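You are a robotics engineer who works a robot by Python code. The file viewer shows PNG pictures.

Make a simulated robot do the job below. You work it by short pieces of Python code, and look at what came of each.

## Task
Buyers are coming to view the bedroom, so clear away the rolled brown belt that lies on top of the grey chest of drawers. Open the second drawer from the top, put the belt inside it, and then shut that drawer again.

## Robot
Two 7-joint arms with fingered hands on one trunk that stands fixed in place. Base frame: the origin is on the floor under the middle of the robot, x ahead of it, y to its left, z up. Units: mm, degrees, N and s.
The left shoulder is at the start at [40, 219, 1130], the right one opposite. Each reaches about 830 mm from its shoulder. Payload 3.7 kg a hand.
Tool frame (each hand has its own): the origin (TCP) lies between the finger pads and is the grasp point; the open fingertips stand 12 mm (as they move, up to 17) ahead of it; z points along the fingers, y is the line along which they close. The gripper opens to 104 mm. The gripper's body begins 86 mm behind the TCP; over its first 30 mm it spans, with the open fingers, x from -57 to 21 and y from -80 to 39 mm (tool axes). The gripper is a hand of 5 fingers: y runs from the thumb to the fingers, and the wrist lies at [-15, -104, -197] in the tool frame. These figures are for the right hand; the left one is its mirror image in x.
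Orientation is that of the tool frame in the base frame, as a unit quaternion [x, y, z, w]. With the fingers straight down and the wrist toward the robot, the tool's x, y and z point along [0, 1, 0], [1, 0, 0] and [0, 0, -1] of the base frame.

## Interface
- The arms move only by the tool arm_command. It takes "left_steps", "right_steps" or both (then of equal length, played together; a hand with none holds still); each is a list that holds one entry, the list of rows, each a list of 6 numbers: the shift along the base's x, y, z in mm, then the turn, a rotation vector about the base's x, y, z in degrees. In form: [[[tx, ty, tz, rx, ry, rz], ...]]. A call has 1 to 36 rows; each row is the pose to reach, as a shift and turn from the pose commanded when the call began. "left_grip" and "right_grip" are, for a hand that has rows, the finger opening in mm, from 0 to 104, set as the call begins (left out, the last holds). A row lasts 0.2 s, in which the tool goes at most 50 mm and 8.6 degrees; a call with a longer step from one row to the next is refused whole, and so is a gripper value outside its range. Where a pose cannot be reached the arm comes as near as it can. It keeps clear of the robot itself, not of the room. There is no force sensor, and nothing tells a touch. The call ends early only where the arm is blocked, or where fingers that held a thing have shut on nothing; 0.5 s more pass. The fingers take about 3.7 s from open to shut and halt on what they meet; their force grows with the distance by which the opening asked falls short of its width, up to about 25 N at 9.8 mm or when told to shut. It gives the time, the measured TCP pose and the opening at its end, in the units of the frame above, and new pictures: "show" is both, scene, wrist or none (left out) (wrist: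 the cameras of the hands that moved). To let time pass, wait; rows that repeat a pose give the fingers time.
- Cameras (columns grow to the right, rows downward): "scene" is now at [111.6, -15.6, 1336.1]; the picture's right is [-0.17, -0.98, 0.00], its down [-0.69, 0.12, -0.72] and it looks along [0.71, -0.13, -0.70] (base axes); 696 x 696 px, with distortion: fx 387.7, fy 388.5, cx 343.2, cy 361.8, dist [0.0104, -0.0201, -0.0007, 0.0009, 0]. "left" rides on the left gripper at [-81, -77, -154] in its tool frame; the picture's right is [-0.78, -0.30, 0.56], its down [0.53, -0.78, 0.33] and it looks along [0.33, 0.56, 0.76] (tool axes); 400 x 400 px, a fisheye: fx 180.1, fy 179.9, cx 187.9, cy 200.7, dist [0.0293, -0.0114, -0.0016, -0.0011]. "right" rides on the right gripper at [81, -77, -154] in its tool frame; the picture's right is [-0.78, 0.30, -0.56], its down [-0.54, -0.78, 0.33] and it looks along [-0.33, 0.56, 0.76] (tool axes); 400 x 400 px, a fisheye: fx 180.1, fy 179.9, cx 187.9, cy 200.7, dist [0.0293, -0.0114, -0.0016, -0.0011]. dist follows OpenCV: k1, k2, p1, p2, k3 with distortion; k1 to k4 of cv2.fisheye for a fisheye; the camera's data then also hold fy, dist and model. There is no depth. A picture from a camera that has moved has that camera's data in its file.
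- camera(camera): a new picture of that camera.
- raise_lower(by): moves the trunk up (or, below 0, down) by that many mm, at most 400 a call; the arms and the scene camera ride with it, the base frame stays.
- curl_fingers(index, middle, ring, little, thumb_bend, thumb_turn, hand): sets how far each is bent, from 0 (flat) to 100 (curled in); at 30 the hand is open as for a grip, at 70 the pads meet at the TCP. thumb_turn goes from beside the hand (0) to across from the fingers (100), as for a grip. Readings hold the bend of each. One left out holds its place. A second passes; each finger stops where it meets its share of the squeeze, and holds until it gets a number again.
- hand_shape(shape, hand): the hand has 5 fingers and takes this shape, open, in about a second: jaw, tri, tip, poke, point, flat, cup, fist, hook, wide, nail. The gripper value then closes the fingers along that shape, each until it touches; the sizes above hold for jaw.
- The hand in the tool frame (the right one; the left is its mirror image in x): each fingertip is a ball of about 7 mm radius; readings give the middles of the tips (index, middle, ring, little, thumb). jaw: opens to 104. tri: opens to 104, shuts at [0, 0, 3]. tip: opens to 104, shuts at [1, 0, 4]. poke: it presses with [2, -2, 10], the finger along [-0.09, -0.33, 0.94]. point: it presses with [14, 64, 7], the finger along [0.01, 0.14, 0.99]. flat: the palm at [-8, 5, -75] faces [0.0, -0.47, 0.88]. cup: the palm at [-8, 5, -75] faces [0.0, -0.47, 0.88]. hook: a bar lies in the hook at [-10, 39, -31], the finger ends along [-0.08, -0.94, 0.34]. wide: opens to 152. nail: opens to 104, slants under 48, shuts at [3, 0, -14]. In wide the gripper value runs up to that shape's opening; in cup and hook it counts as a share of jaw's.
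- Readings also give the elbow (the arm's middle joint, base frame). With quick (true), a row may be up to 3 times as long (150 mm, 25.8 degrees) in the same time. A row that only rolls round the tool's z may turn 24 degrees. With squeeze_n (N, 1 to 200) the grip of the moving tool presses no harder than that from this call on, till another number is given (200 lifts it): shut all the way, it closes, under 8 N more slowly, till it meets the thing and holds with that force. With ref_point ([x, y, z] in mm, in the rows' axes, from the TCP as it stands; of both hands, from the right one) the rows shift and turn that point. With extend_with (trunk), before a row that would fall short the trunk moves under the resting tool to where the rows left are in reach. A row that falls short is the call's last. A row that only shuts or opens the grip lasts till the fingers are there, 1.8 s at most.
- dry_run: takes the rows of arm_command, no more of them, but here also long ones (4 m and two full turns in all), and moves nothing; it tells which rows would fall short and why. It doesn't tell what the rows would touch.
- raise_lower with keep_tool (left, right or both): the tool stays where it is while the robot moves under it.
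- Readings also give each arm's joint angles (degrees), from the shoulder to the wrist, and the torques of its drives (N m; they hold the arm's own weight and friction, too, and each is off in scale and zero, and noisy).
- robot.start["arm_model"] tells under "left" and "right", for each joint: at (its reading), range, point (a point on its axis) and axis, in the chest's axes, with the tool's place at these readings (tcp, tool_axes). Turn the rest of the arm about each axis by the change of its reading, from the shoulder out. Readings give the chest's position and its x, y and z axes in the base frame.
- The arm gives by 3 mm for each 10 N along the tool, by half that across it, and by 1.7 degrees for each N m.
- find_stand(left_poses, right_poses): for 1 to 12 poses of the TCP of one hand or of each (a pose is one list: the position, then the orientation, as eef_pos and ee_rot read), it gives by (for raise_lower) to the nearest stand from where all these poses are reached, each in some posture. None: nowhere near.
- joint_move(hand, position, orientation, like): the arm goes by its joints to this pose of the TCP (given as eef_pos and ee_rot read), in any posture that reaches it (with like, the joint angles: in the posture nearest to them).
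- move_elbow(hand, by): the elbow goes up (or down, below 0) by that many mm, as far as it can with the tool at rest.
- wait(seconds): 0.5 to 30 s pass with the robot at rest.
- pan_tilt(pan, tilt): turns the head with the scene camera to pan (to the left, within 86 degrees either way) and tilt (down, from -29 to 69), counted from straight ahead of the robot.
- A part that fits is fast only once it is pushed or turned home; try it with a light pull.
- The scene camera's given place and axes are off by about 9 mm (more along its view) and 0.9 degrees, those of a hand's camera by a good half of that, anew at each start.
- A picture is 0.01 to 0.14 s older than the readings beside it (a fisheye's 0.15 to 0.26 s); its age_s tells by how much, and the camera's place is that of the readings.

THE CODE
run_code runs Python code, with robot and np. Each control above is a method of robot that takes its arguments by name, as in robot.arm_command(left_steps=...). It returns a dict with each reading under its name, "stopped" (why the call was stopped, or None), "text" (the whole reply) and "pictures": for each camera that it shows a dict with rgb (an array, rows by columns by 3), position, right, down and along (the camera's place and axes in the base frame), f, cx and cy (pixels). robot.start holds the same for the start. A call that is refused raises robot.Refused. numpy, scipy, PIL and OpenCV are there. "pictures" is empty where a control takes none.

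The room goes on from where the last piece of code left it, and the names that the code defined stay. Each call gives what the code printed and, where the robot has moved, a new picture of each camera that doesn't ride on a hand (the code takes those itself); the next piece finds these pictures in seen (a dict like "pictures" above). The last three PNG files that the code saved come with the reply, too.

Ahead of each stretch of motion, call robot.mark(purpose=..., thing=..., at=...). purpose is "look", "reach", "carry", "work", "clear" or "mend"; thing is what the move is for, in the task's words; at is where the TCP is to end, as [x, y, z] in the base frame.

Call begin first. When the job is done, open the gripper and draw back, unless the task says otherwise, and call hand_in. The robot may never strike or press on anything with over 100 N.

Request:
begin()

```text
The code runs in /workdir/runs/start0.
time: 0.0
left_eef_pos: [448.0, 203.5, 1270.1]
left_ee_rot: [0.707, 0.707, 0.0, 0.0]
left_opening: 103.5
left_shape: jaw
left_bend: [30.0, 30.0, 30.0, 30.0, 30.0, 97.0]
left_fingertips: [[-6.3, 57.9, 2.6], [10.8, 59.0, 3.9], [27.6, 60.4, -0.4], [42.9, 56.9, -18.8], [-0.3, -59.4, 1.7]]
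left_joint angles: [145.0, 43.0, -99.6, 91.6, 103.1, -92.4, 47.7]
left_joint torques: [9.57, -3.66, 4.42, -3.02, -0.47, 0.5, 0.17]
left_elbow: [182.7, 418.2, 1329.3]
right_eef_pos: [398.5, -152.4, 1267.5]
right_ee_rot: [0.708, 0.706, 0.0, -0.002]
right_opening: 103.9
right_shape: jaw
right_bend: [30.0, 30.0, 30.0, 30.0, 30.0, 97.0]
right_fingertips: [[5.8, 58.5, 2.0], [-10.8, 59.3, 3.8], [-27.5, 58.3, 0.1], [-42.8, 57.2, -18.4], [-0.2, -59.1, 2.0]]
right_joint angles: [136.4, 40.3, -81.0, 100.3, -80.1, 103.4, -118.2]
right_joint torques: [9.28, -2.51, 2.74, -2.45, -0.73, -0.36, 0.13]
right_elbow: [213.2, -410.8, 1319.2]
trunk travel left (down, up): [-367.0, 104.0]
chest position: [1.9, -0.8, 1130.4]
chest axes: [[1.0, 0.0, -0.0013], [0.0, 1.0, -0.0002], [0.0013, 0.0002, 1.0]]
head pan, tilt: [-10.0, 44.1]
at 0 s; pictures: scene
```

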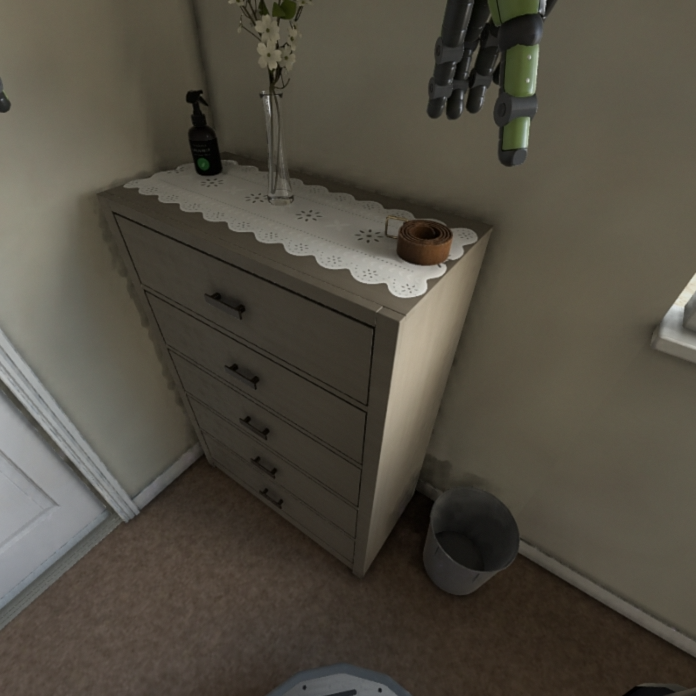

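```python
from PIL import Image
import cv2, json
print(robot.start.keys())
print(robot.start['arm_model'])
pics={}
for c in ['scene','left','right']:
    r=robot.camera(camera=c)
    p=r['pictures'][c]; pics[c]=p
    print(c,{k:v for k,v in p.items() if k!='rgb'})
S0=pics['scene']
Image.fromarray(S0['rgb']).resize((1392,1392),Image.LANCZOS).save('s0.png')
Image.fromarray(pics['left']['rgb']).resize((1000,1000),Image.LANCZOS).save('l0.png')
Image.fromarray(pics['right']['rgb']).resize((1000,1000),Image.LANCZOS).save('r0.png')
```

```text
dict_keys(['stopped', 'text', 'time', 'left_eef_pos', 'left_ee_rot', 'left_opening', 'left_shape', 'left_bend', 'left_fingertips', 'left_joint angles', 'left_joint torques', 'left_elbow', 'right_eef_pos', 'right_ee_rot', 'right_opening', 'right_shape', 'right_bend', 'right_fingertips', 'right_joint angles', 'right_joint torques', 'right_elbow', 'trunk travel left (down, up)', 'chest position', 'chest axes', 'head pan, tilt', 'pictures', 'arm_model'])
{'left': {'at': [144.95, 43.03, -99.61, 91.57, 103.09, -92.41, 47.73], 'range': [[-66.0, 170.0], [-23.0, 147.0], [-147.0, 147.0], [2.0, 144.0], [-164.0, 164.0], [-115.0, 115.0], [-172.0, 172.0]], 'point': [[38.5, 150.4, 0.7], [38.5, 219.0, 0.7], [78.4, 283.9, 57.7], [181.9, 421.0, 199.8], [238.4, 365.0, 253.2], [340.1, 217.8, 340.5], [373.3, 217.8, 296.7]], 'axis': [[0.0, -1.0, -0.0002], [-0.8194, -0.0001, 0.5732], [-0.419, -0.6823, -0.599], [0.7426, 0.1222, -0.6585], [-0.5108, 0.7392, -0.4389], [-0.5901, -0.6728, -0.4463], [-0.6031, -0.0001, 0.7976]], 'slides': [False, False, False, False, False, False, False], 'tcp': [444.9, 202.8, 143.5], 'tool_axes': [[-0.0002, 1.0, -0.0001], [1.0, 0.0002, 0.0017], [0.0017, -0.0001, -1.0]]}, 'right': {'at': [136.4, 40.28, -81.01, 100.27, -80.08, 103.37,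 -118.2], 'range': [[-66.0, 170.0], [-23.0, 147.0], [-147.0, 147.0], [2.0, 144.0], [-164.0, 164.0], [-115.0, 115.0], [-172.0, 172.0]], 'point': [[38.5, -150.8, 0.6], [38.5, -219.3, 0.6], [88.5, -280.9, 53.2], [211.7, -409.4, 187.4], [244.5, -339.1, 243.7], [289.8, -168.6, 335.9], [323.0, -168.5, 292.1]], 'axis': [[0.0, -1.0, -0.0002], [0.7251, 0.0001, -0.6887], [0.5254, -0.6466, 0.5531], [-0.7857, -0.1193, 0.6069], [0.2275, 0.8567, 0.463], [-0.702, 0.4738, -0.5317], [0.604, 0.0005, -0.797]], 'slides': [False, False, False, False, False, False, False], 'tcp': [394.8, -153.4, 139.0], 'tool_axes': [[0.0009, 1.0, 0.0012], [1.0, -0.0009, 0.0027], [0.0027, 0.0012, -1.0]]}}
scene {'position': array([ 111.6,  -15.6, 1336.1]), 'right': array([-1.740e-01, -9.847e-01,  4.000e-04]), 'down': array([-0.6859,  0.1209, -0.7176]), 'along': array([ 0.7066, -0.1251, -0.6965]), 'f': 387.7, 'cx': 343.2, 'cy': 361.8, 'fy': 388.5, 'dist': array([ 0.0104, -0.0201, -0.0007,  0.0009,  0.    ]), 'model': 'radial', 'age_s': 0.047}
left {'position': array([ 371.6,  121.4, 1427. ]), 'right': array([-0.2959, -0.7768, -0.5559]), 'down': array([-0.7777,  0.5339, -0.3321]), 'along': array([ 0.5546,  0.334 , -0.7621]), 'f': 180.1, 'cx': 187.9, 'cy': 200.7, 'fy': 179.9, 'dist': array([ 0.0293, -0.0114, -0.0016, -0.0011]), 'model': 'fisheye', 'age_s': 0.18}
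right {'position': array([ 321. ,  -71. , 1422.5]), 'right': array([ 0.2951, -0.7772,  0.5558]), 'down': array([-0.7769, -0.5338, -0.3339]), 'along': array([ 0.5563, -0.3332, -0.7613]), 'f': 180.1, 'cx': 187.9, 'cy': 200.7, 'fy': 179.9, 'dist': array([ 0.0293, -0.0114, -0.0016, -0.0011]), 'model': 'fisheye', 'age_s': 0.233}
at 0 s; pictures: s0.png, l0.png, r0.png
```

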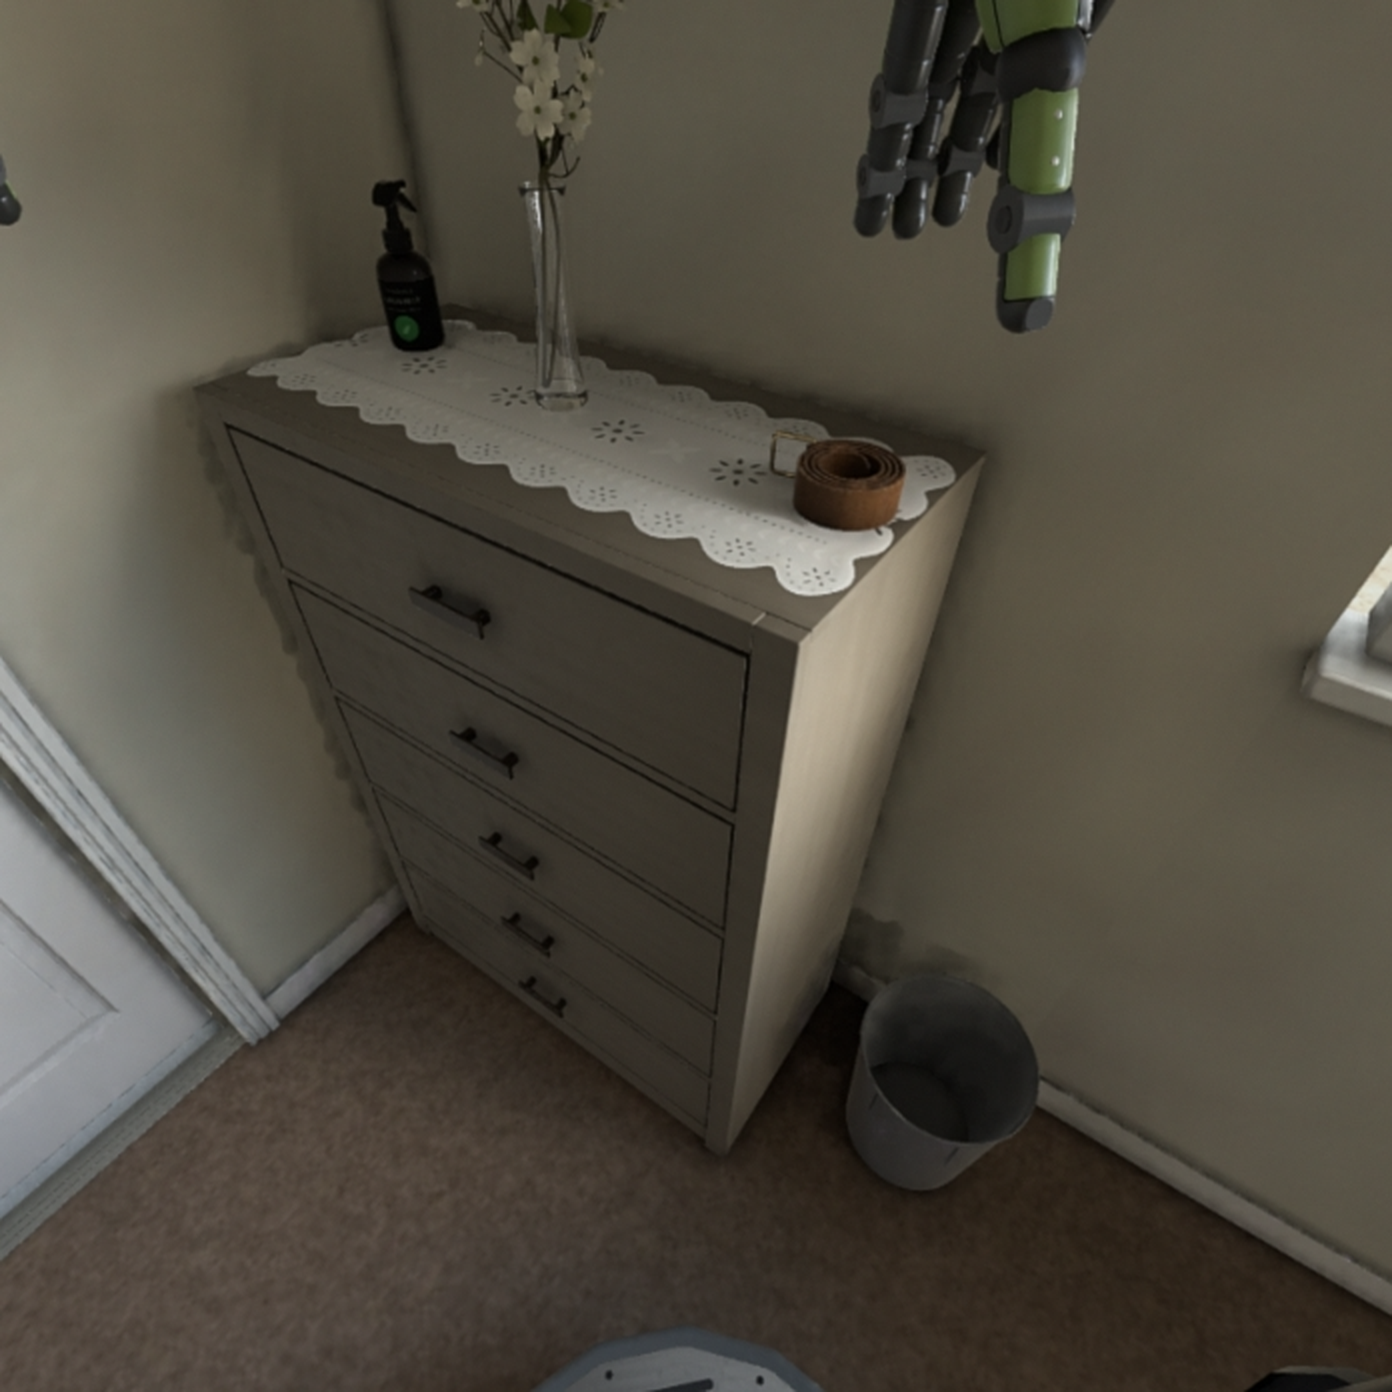

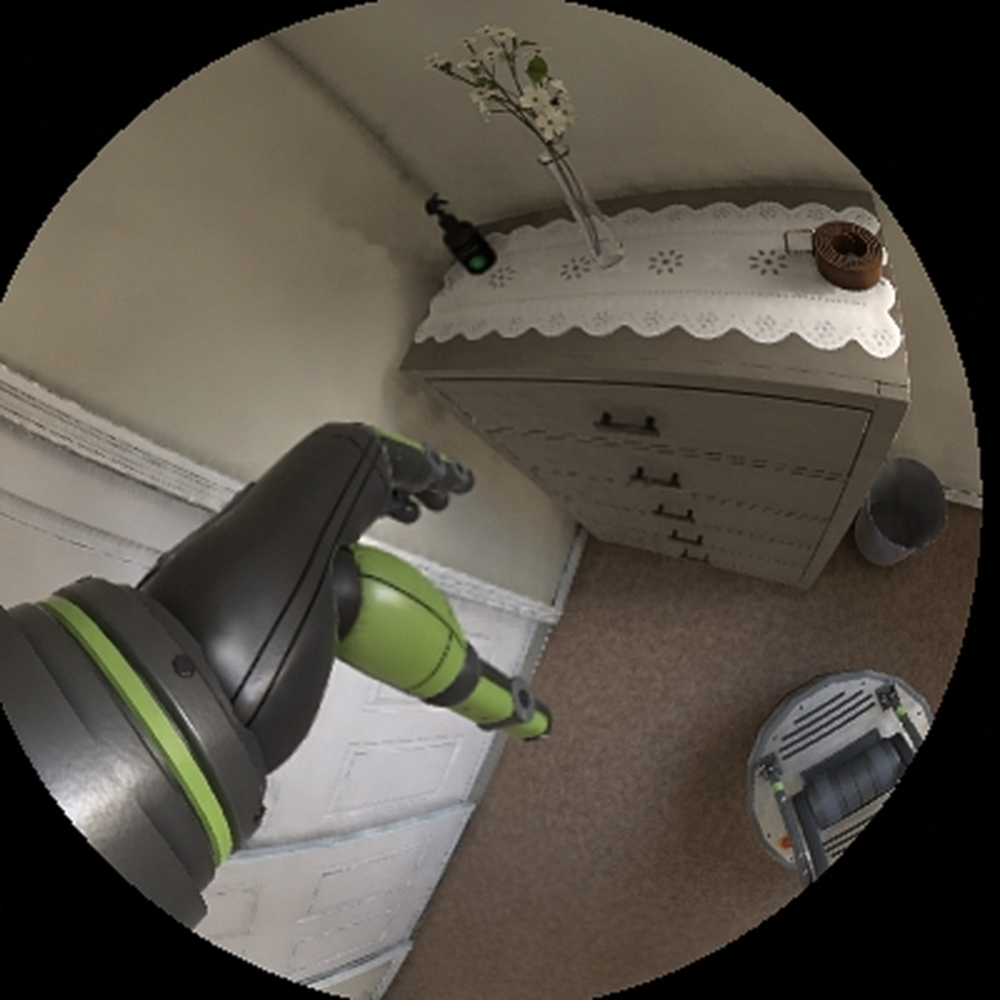

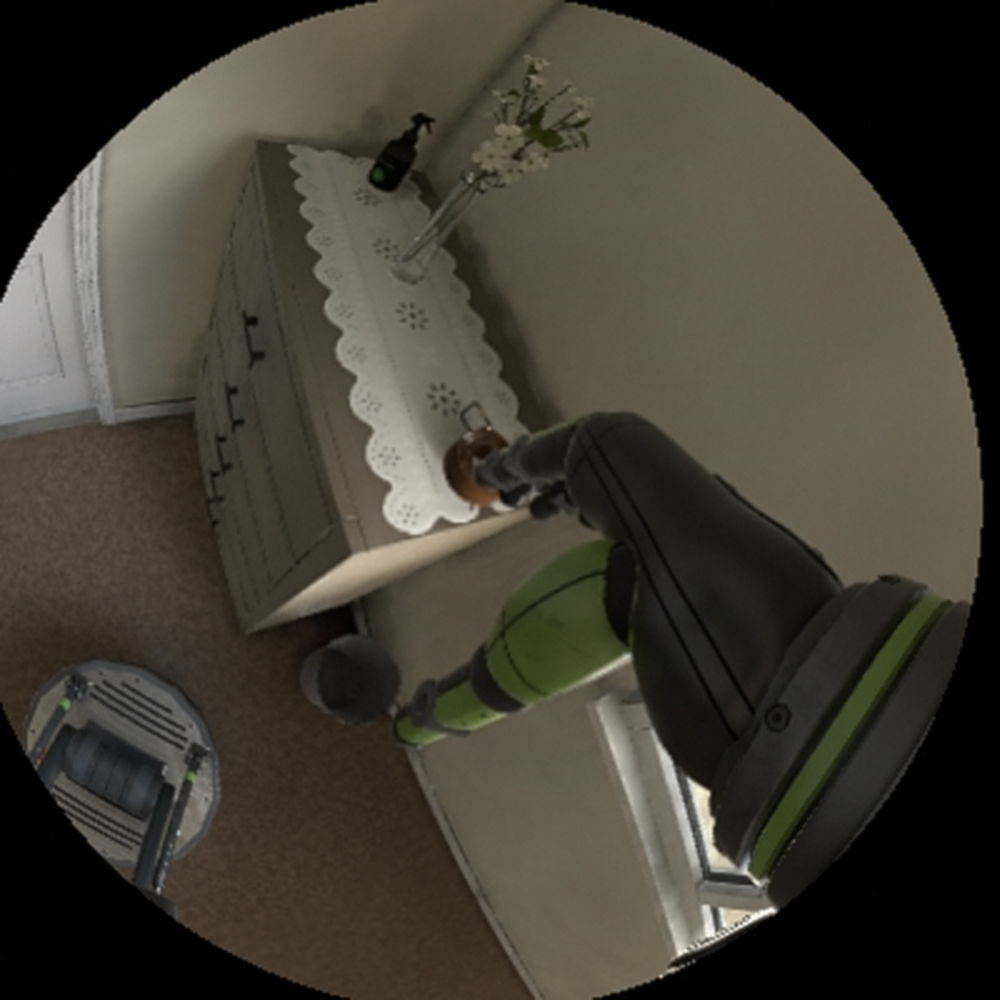

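```python
from scipy.spatial.transform import Rotation as Rot
from scipy.optimize import least_squares
from PIL import ImageDraw
np.set_printoptions(precision=1,suppress=True)
def Kof(p): return np.array([[p['f'],0,p['cx']],[0,p['fy'],p['cy']],[0,0,1.]])
def Rof(p):
    M=np.array([p['right'],p['down'],p['along']]).T
    u,s,vt=np.linalg.svd(M); return u@vt
def ray(p,uv):
    a=np.array(uv,float).reshape(1,1,2)
    if p['model']=='fisheye':
        x=(uv[0]-p['cx'])/p['f']; y=(uv[1]-p['cy'])/p['fy']; td=np.hypot(x,y); k=p['dist']; t=td
        for i in range(30):
            t=td/(1+k[0]*t**2+k[1]*t**4+k[2]*t**6+k[3]*t**8)
        d=np.array([np.sin(t)*x/td,np.sin(t)*y/td,np.cos(t)])
    else:
        n=cv2.undistortPoints(a,Kof(p),np.array(p['dist']))[0,0]; d=np.array([n[0],n[1],1]); d/=np.linalg.norm(d)
    return np.array(p['position'],float),Rof(p)@d
def proj(p,X):
    X=np.atleast_2d(np.array(X,float)); c=(X-p['position'])@Rof(p)
    if p['model']=='fisheye':
        r=np.hypot(c[:,0],c[:,1]); t=np.arctan2(r,c[:,2]); k=p['dist']
        td=t*(1+k[0]*t**2+k[1]*t**4+k[2]*t**6+k[3]*t**8)
        return np.stack([p['cx']+p['f']*td*c[:,0]/r,p['cy']+p['fy']*td*c[:,1]/r],1)
    o,_=cv2.projectPoints(c.reshape(-1,1,3),np.zeros(3),np.zeros(3),Kof(p),np.array(p['dist'])); return o[:,0]
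def tri(obs):
    A=np.zeros((3,3));b=np.zeros(3)
    for p,uv in obs:
        o,d=ray(p,uv); M=np.eye(3)-np.outer(d,d); A+=M;b+=M@o
    X=np.linalg.solve(A,b)
    return X,[np.round(proj(p,X)[0]-uv,1) for p,uv in obs]
def onz(p,uv,z):
    o,d=ray(p,uv); return o+d*(z-o[2])/d[2]
def crop(p,x0,y0,x1,y1,s,name,gain=1.0,pts=None,step=10):
    im=np.clip(255*(p['rgb'][y0:y1,x0:x1]/255.)**(1/gain),0,255).astype(np.uint8)
    I=Image.fromarray(im).resize(((x1-x0)*s,(y1-y0)*s),Image.BICUBIC); D=ImageDraw.Draw(I)
    for x in range((x0//step+1)*step,x1,step):
        X=(x-x0+.5)*s; D.line([X,0,X,8],fill='yellow'); D.text((X+2,8),str(x),fill='yellow')
    for y in range((y0//step+1)*step,y1,step):
        Y=(y-y0+.5)*s; D.line([0,Y,8,Y],fill='yellow'); D.text((10,Y-5),str(y),fill='yellow')
    if pts is not None:
        for u,v in pts:
            X=(u-x0+.5)*s;Y=(v-y0+.5)*s; D.ellipse([X-2,Y-2,X+2,Y+2],outline='red')
    I.save(name)
L0=pics['left'];R0=pics['right']
def s2(u,v): return (u/2-.5,v/2-.5)
def s25(u,v): return (u/2.5-.5,v/2.5-.5)
P={'top_front_right':[(S0,s2(801,642)),(L0,s25(908,402)),(R0,s25(354,555))],
'top_front_left':[(S0,s2(194,388)),(L0,s25(402,368)),(R0,s25(257,141))],
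'bot_front_right':[(S0,s2(724,1156)),(L0,s25(805,590)),(R0,s25(247,633))],
'flower1':[(S0,s2(738,472)),(L0,s25(767,262)),(R0,s25(445,399))],
'flower2':[(S0,s2(618,431)),(L0,s25(666,261)),(R0,s25(412,316))],
'flower4':[(S0,s2(424,365)),(L0,s25(500,275)),(R0,s25(367,197))],
}
for k,o in P.items(): print(k,*tri(o))
crop(S0,190,275,290,405,10,'a.png',1.6)
crop(L0,225,150,295,230,14,'b.png',1.6)
crop(R0,70,110,130,210,12,'c.png',1.6)
```

```text
top_front_right [ 478.7 -149.3 1031.1] [array([-3.1,  2.2]), array([ 0.7, -2. ]), array([-0.2,  0.5])]
top_front_left [ 918.7  310.6 1057.4] [array([-0.1, -0.3]), array([-0.1, -0. ]), array([-0. ,  0.2])]
bot_front_right [ 482.7 -143.8   40.1] [array([1.9, 1.5]), array([ 0.4, -1.8]), array([-2. , -0.4])]
flower1 [ 707.4 -159.8 1033.9] [array([-2.4,  0.9]), array([-0.1, -1.8]), array([-0.4,  1.3])]
flower2 [ 791.   -67.8 1040.6] [array([-2.8,  0.5]), array([ 0. , -1.2]), array([0.2, 1.1])]
flower4 [ 962.6  109.9 1049. ] [array([-2.5,  0.2]), array([ 0.3, -0.6]), array([0.4, 0.5])]
at 0 s; pictures: a.png, b.png, c.png
```

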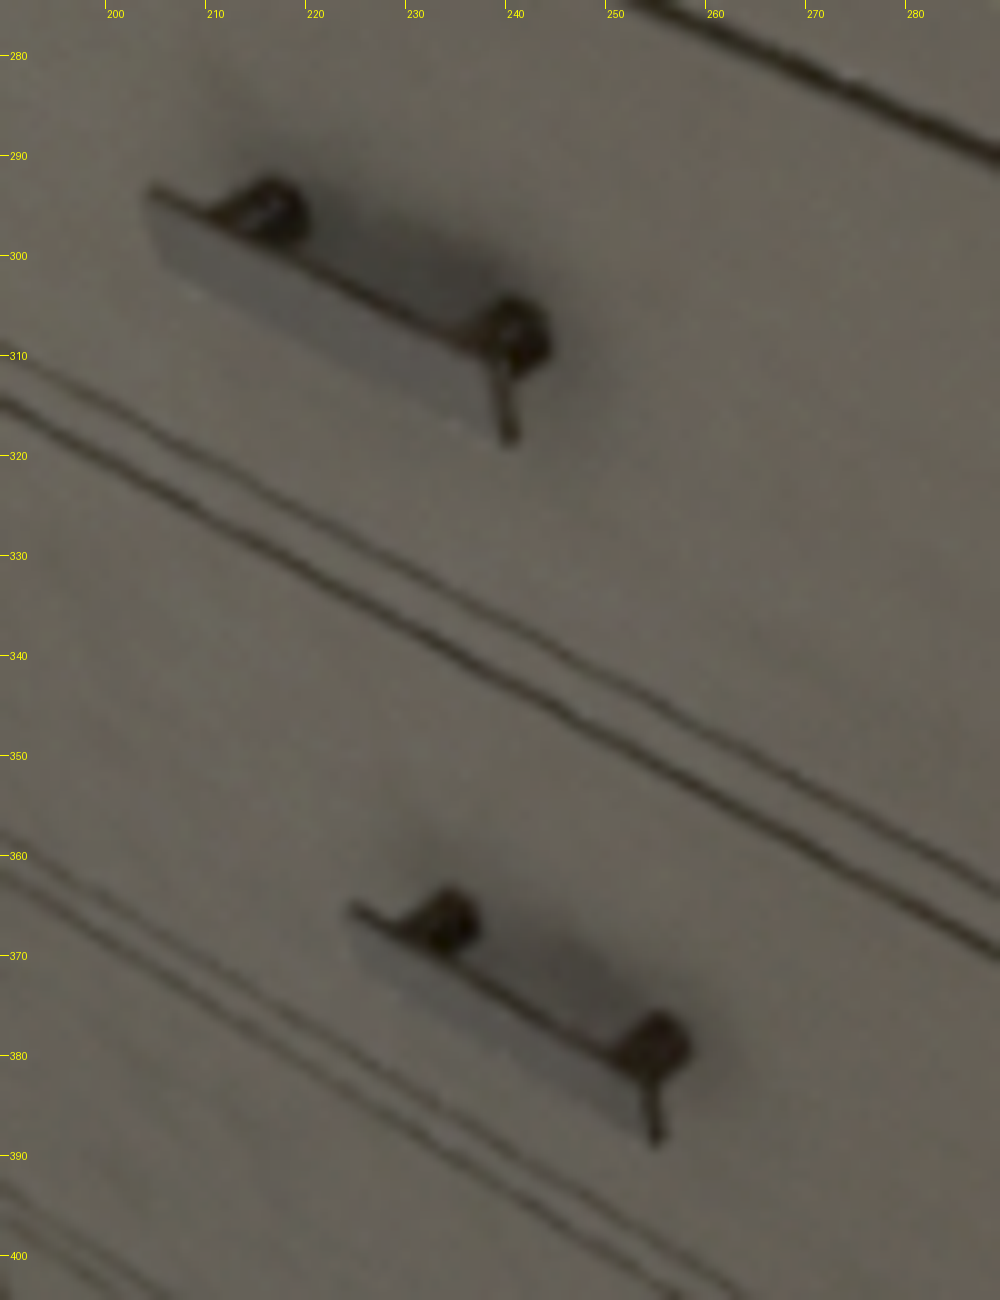

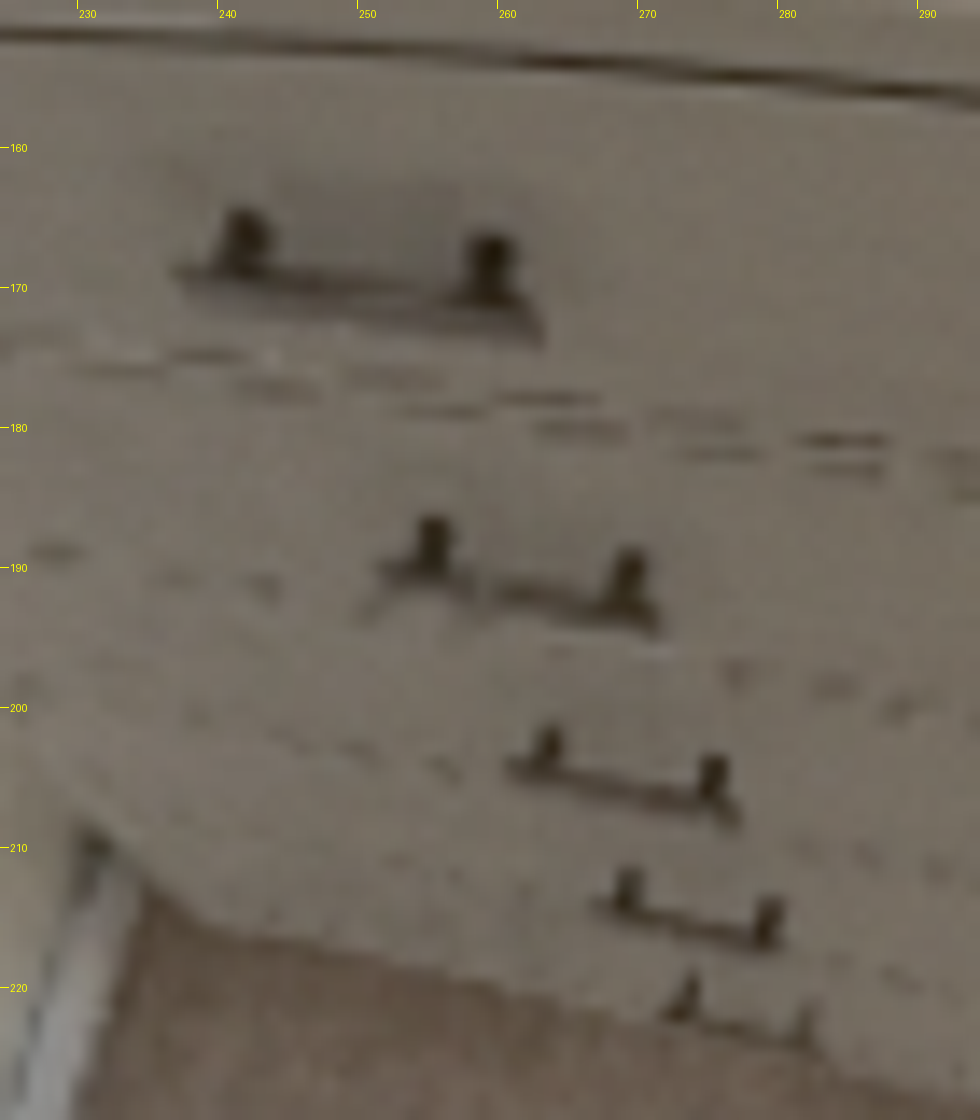

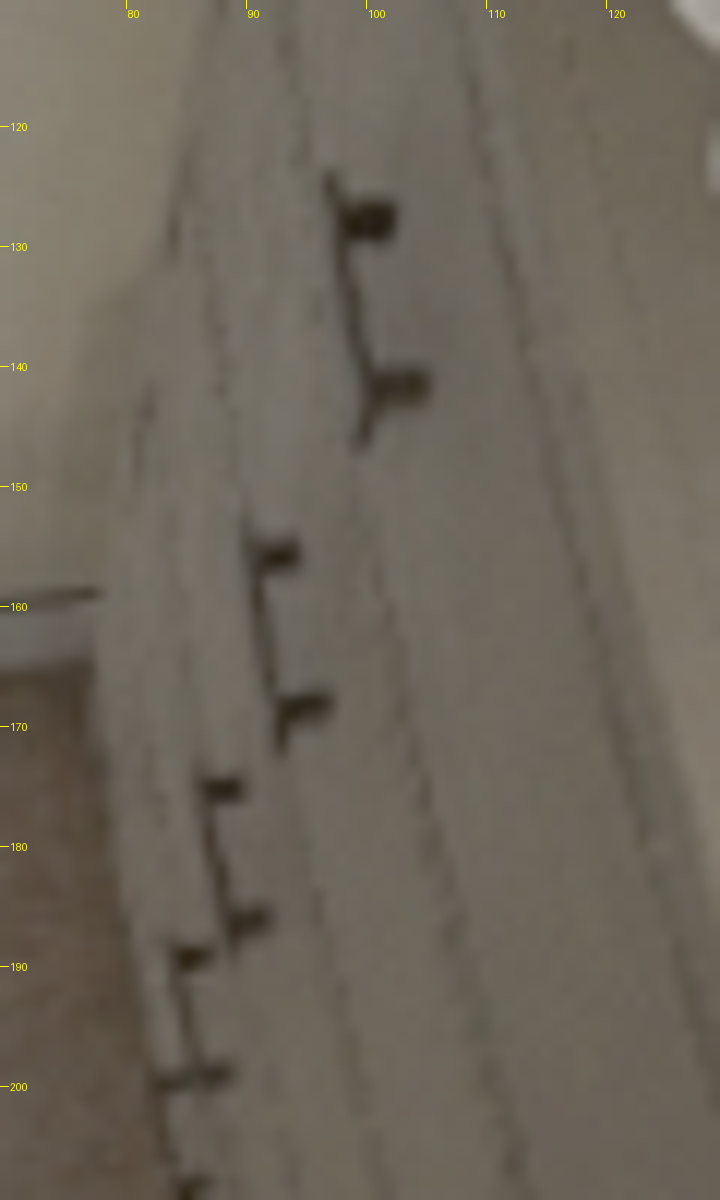

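```python
crop(S0,340,200,510,420,6,'a.png',1.4)
crop(L0,290,65,380,245,8,'b.png',1.4)
crop(R0,85,140,225,265,9,'c.png',1.4)
```

```text
at 0 s; pictures: a.png, b.png, c.png
```

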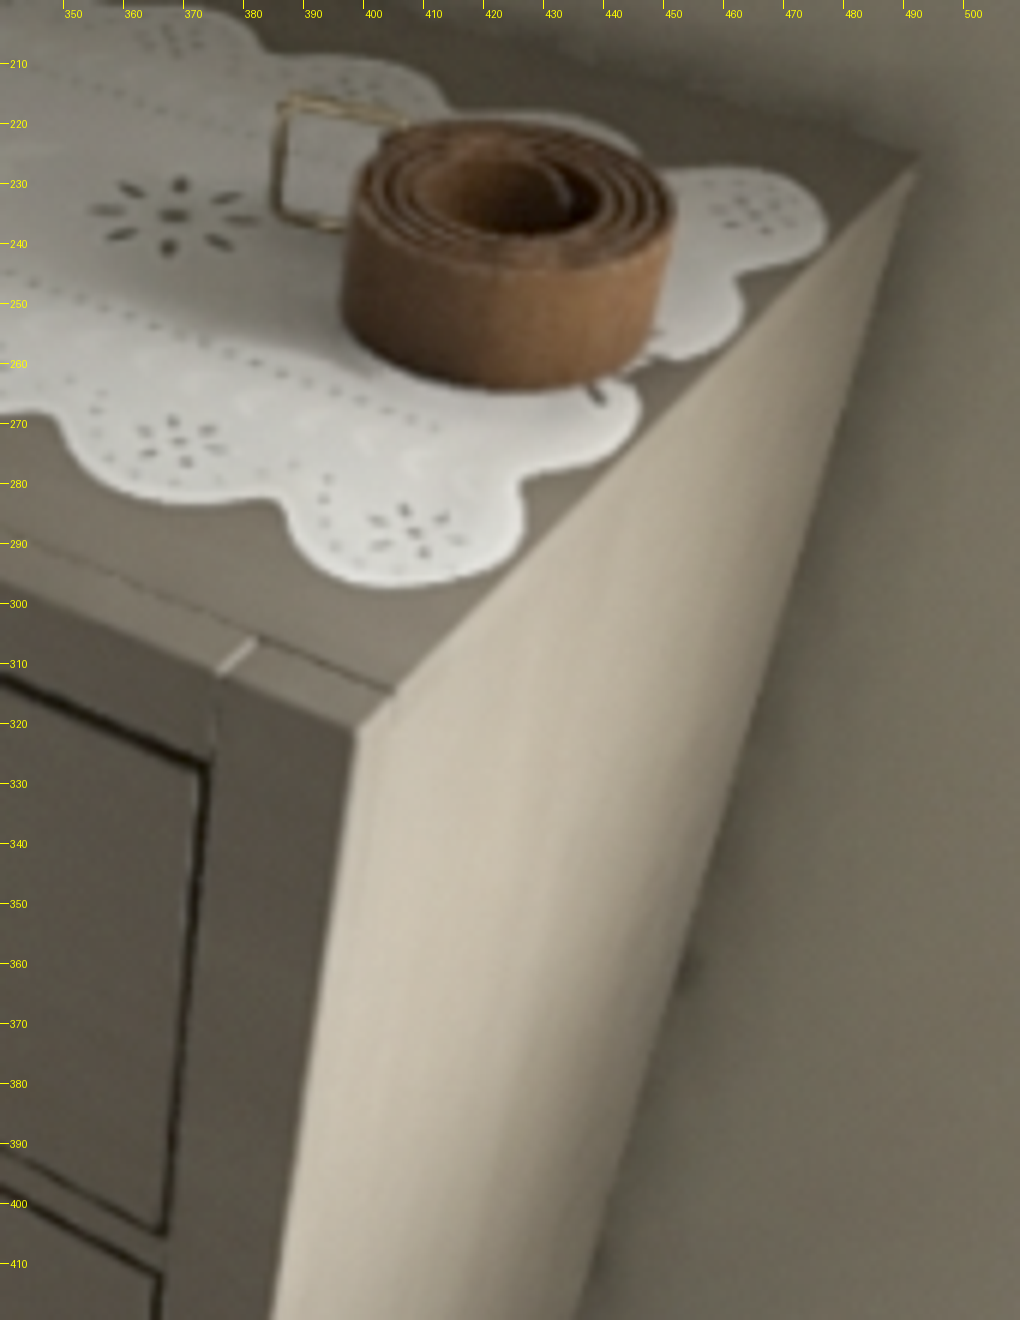

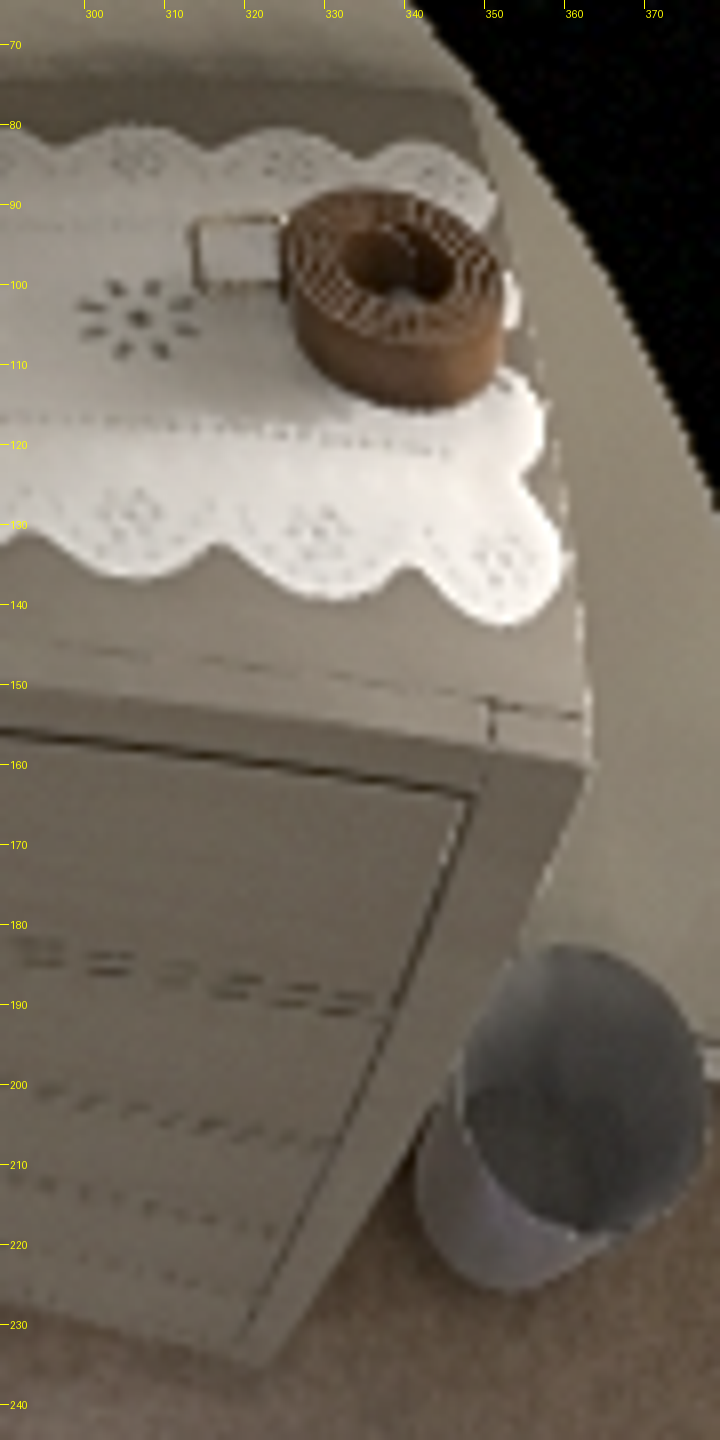

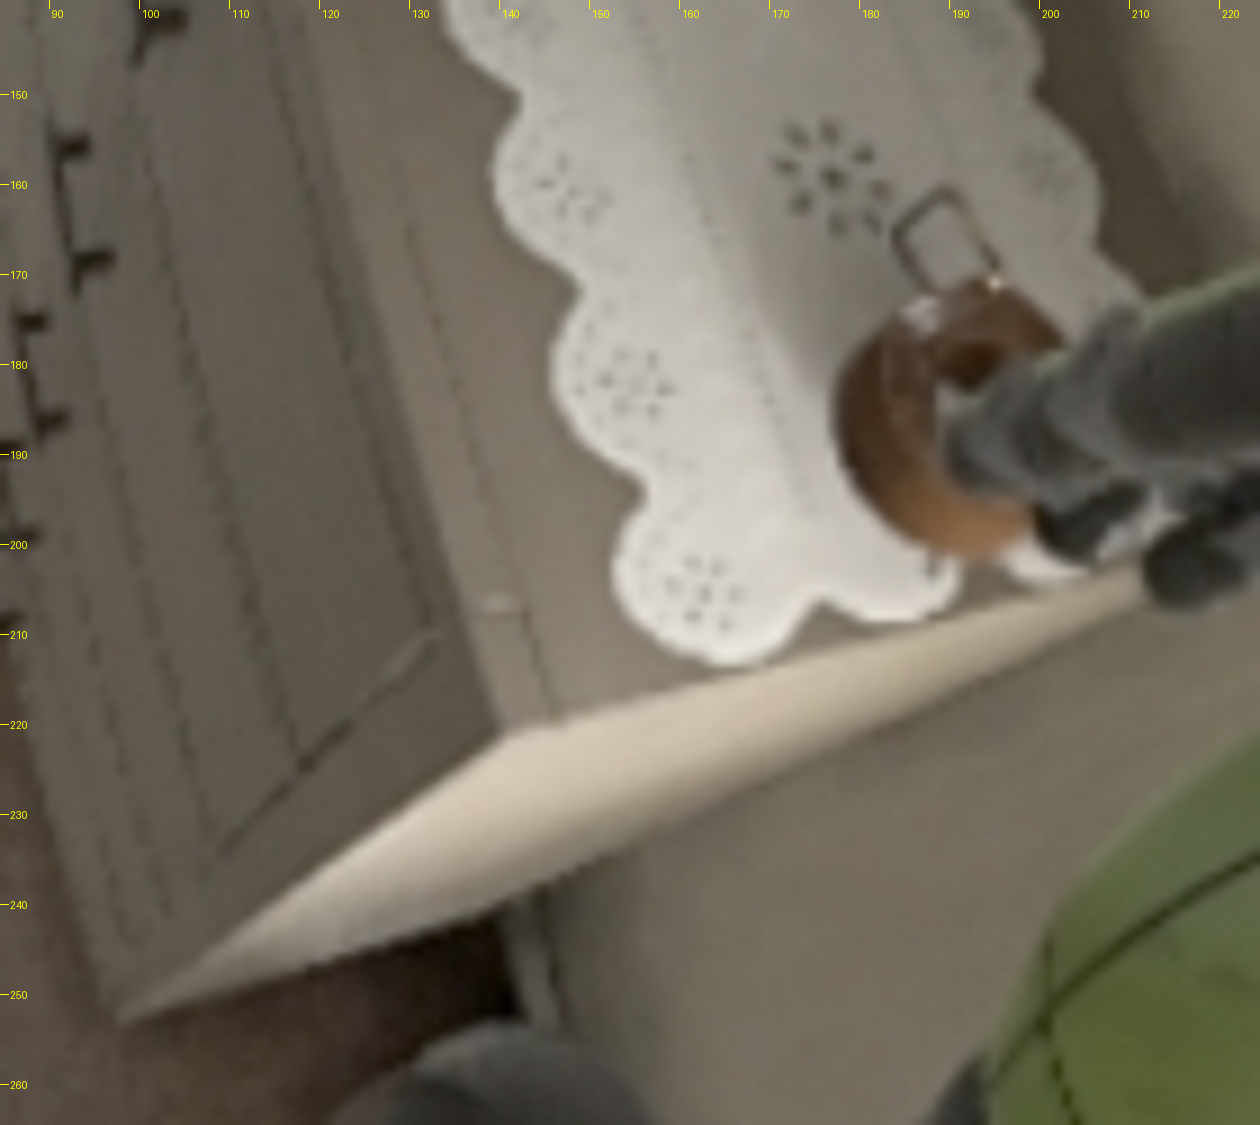

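```python
crop(S0,85,140,335,360,5,'a.png',1.4)
crop(L0,150,70,290,170,9,'b.png',1.4)
crop(R0,80,40,200,150,10,'c.png',1.4)
```

```text
at 0 s; pictures: a.png, b.png, c.png
```

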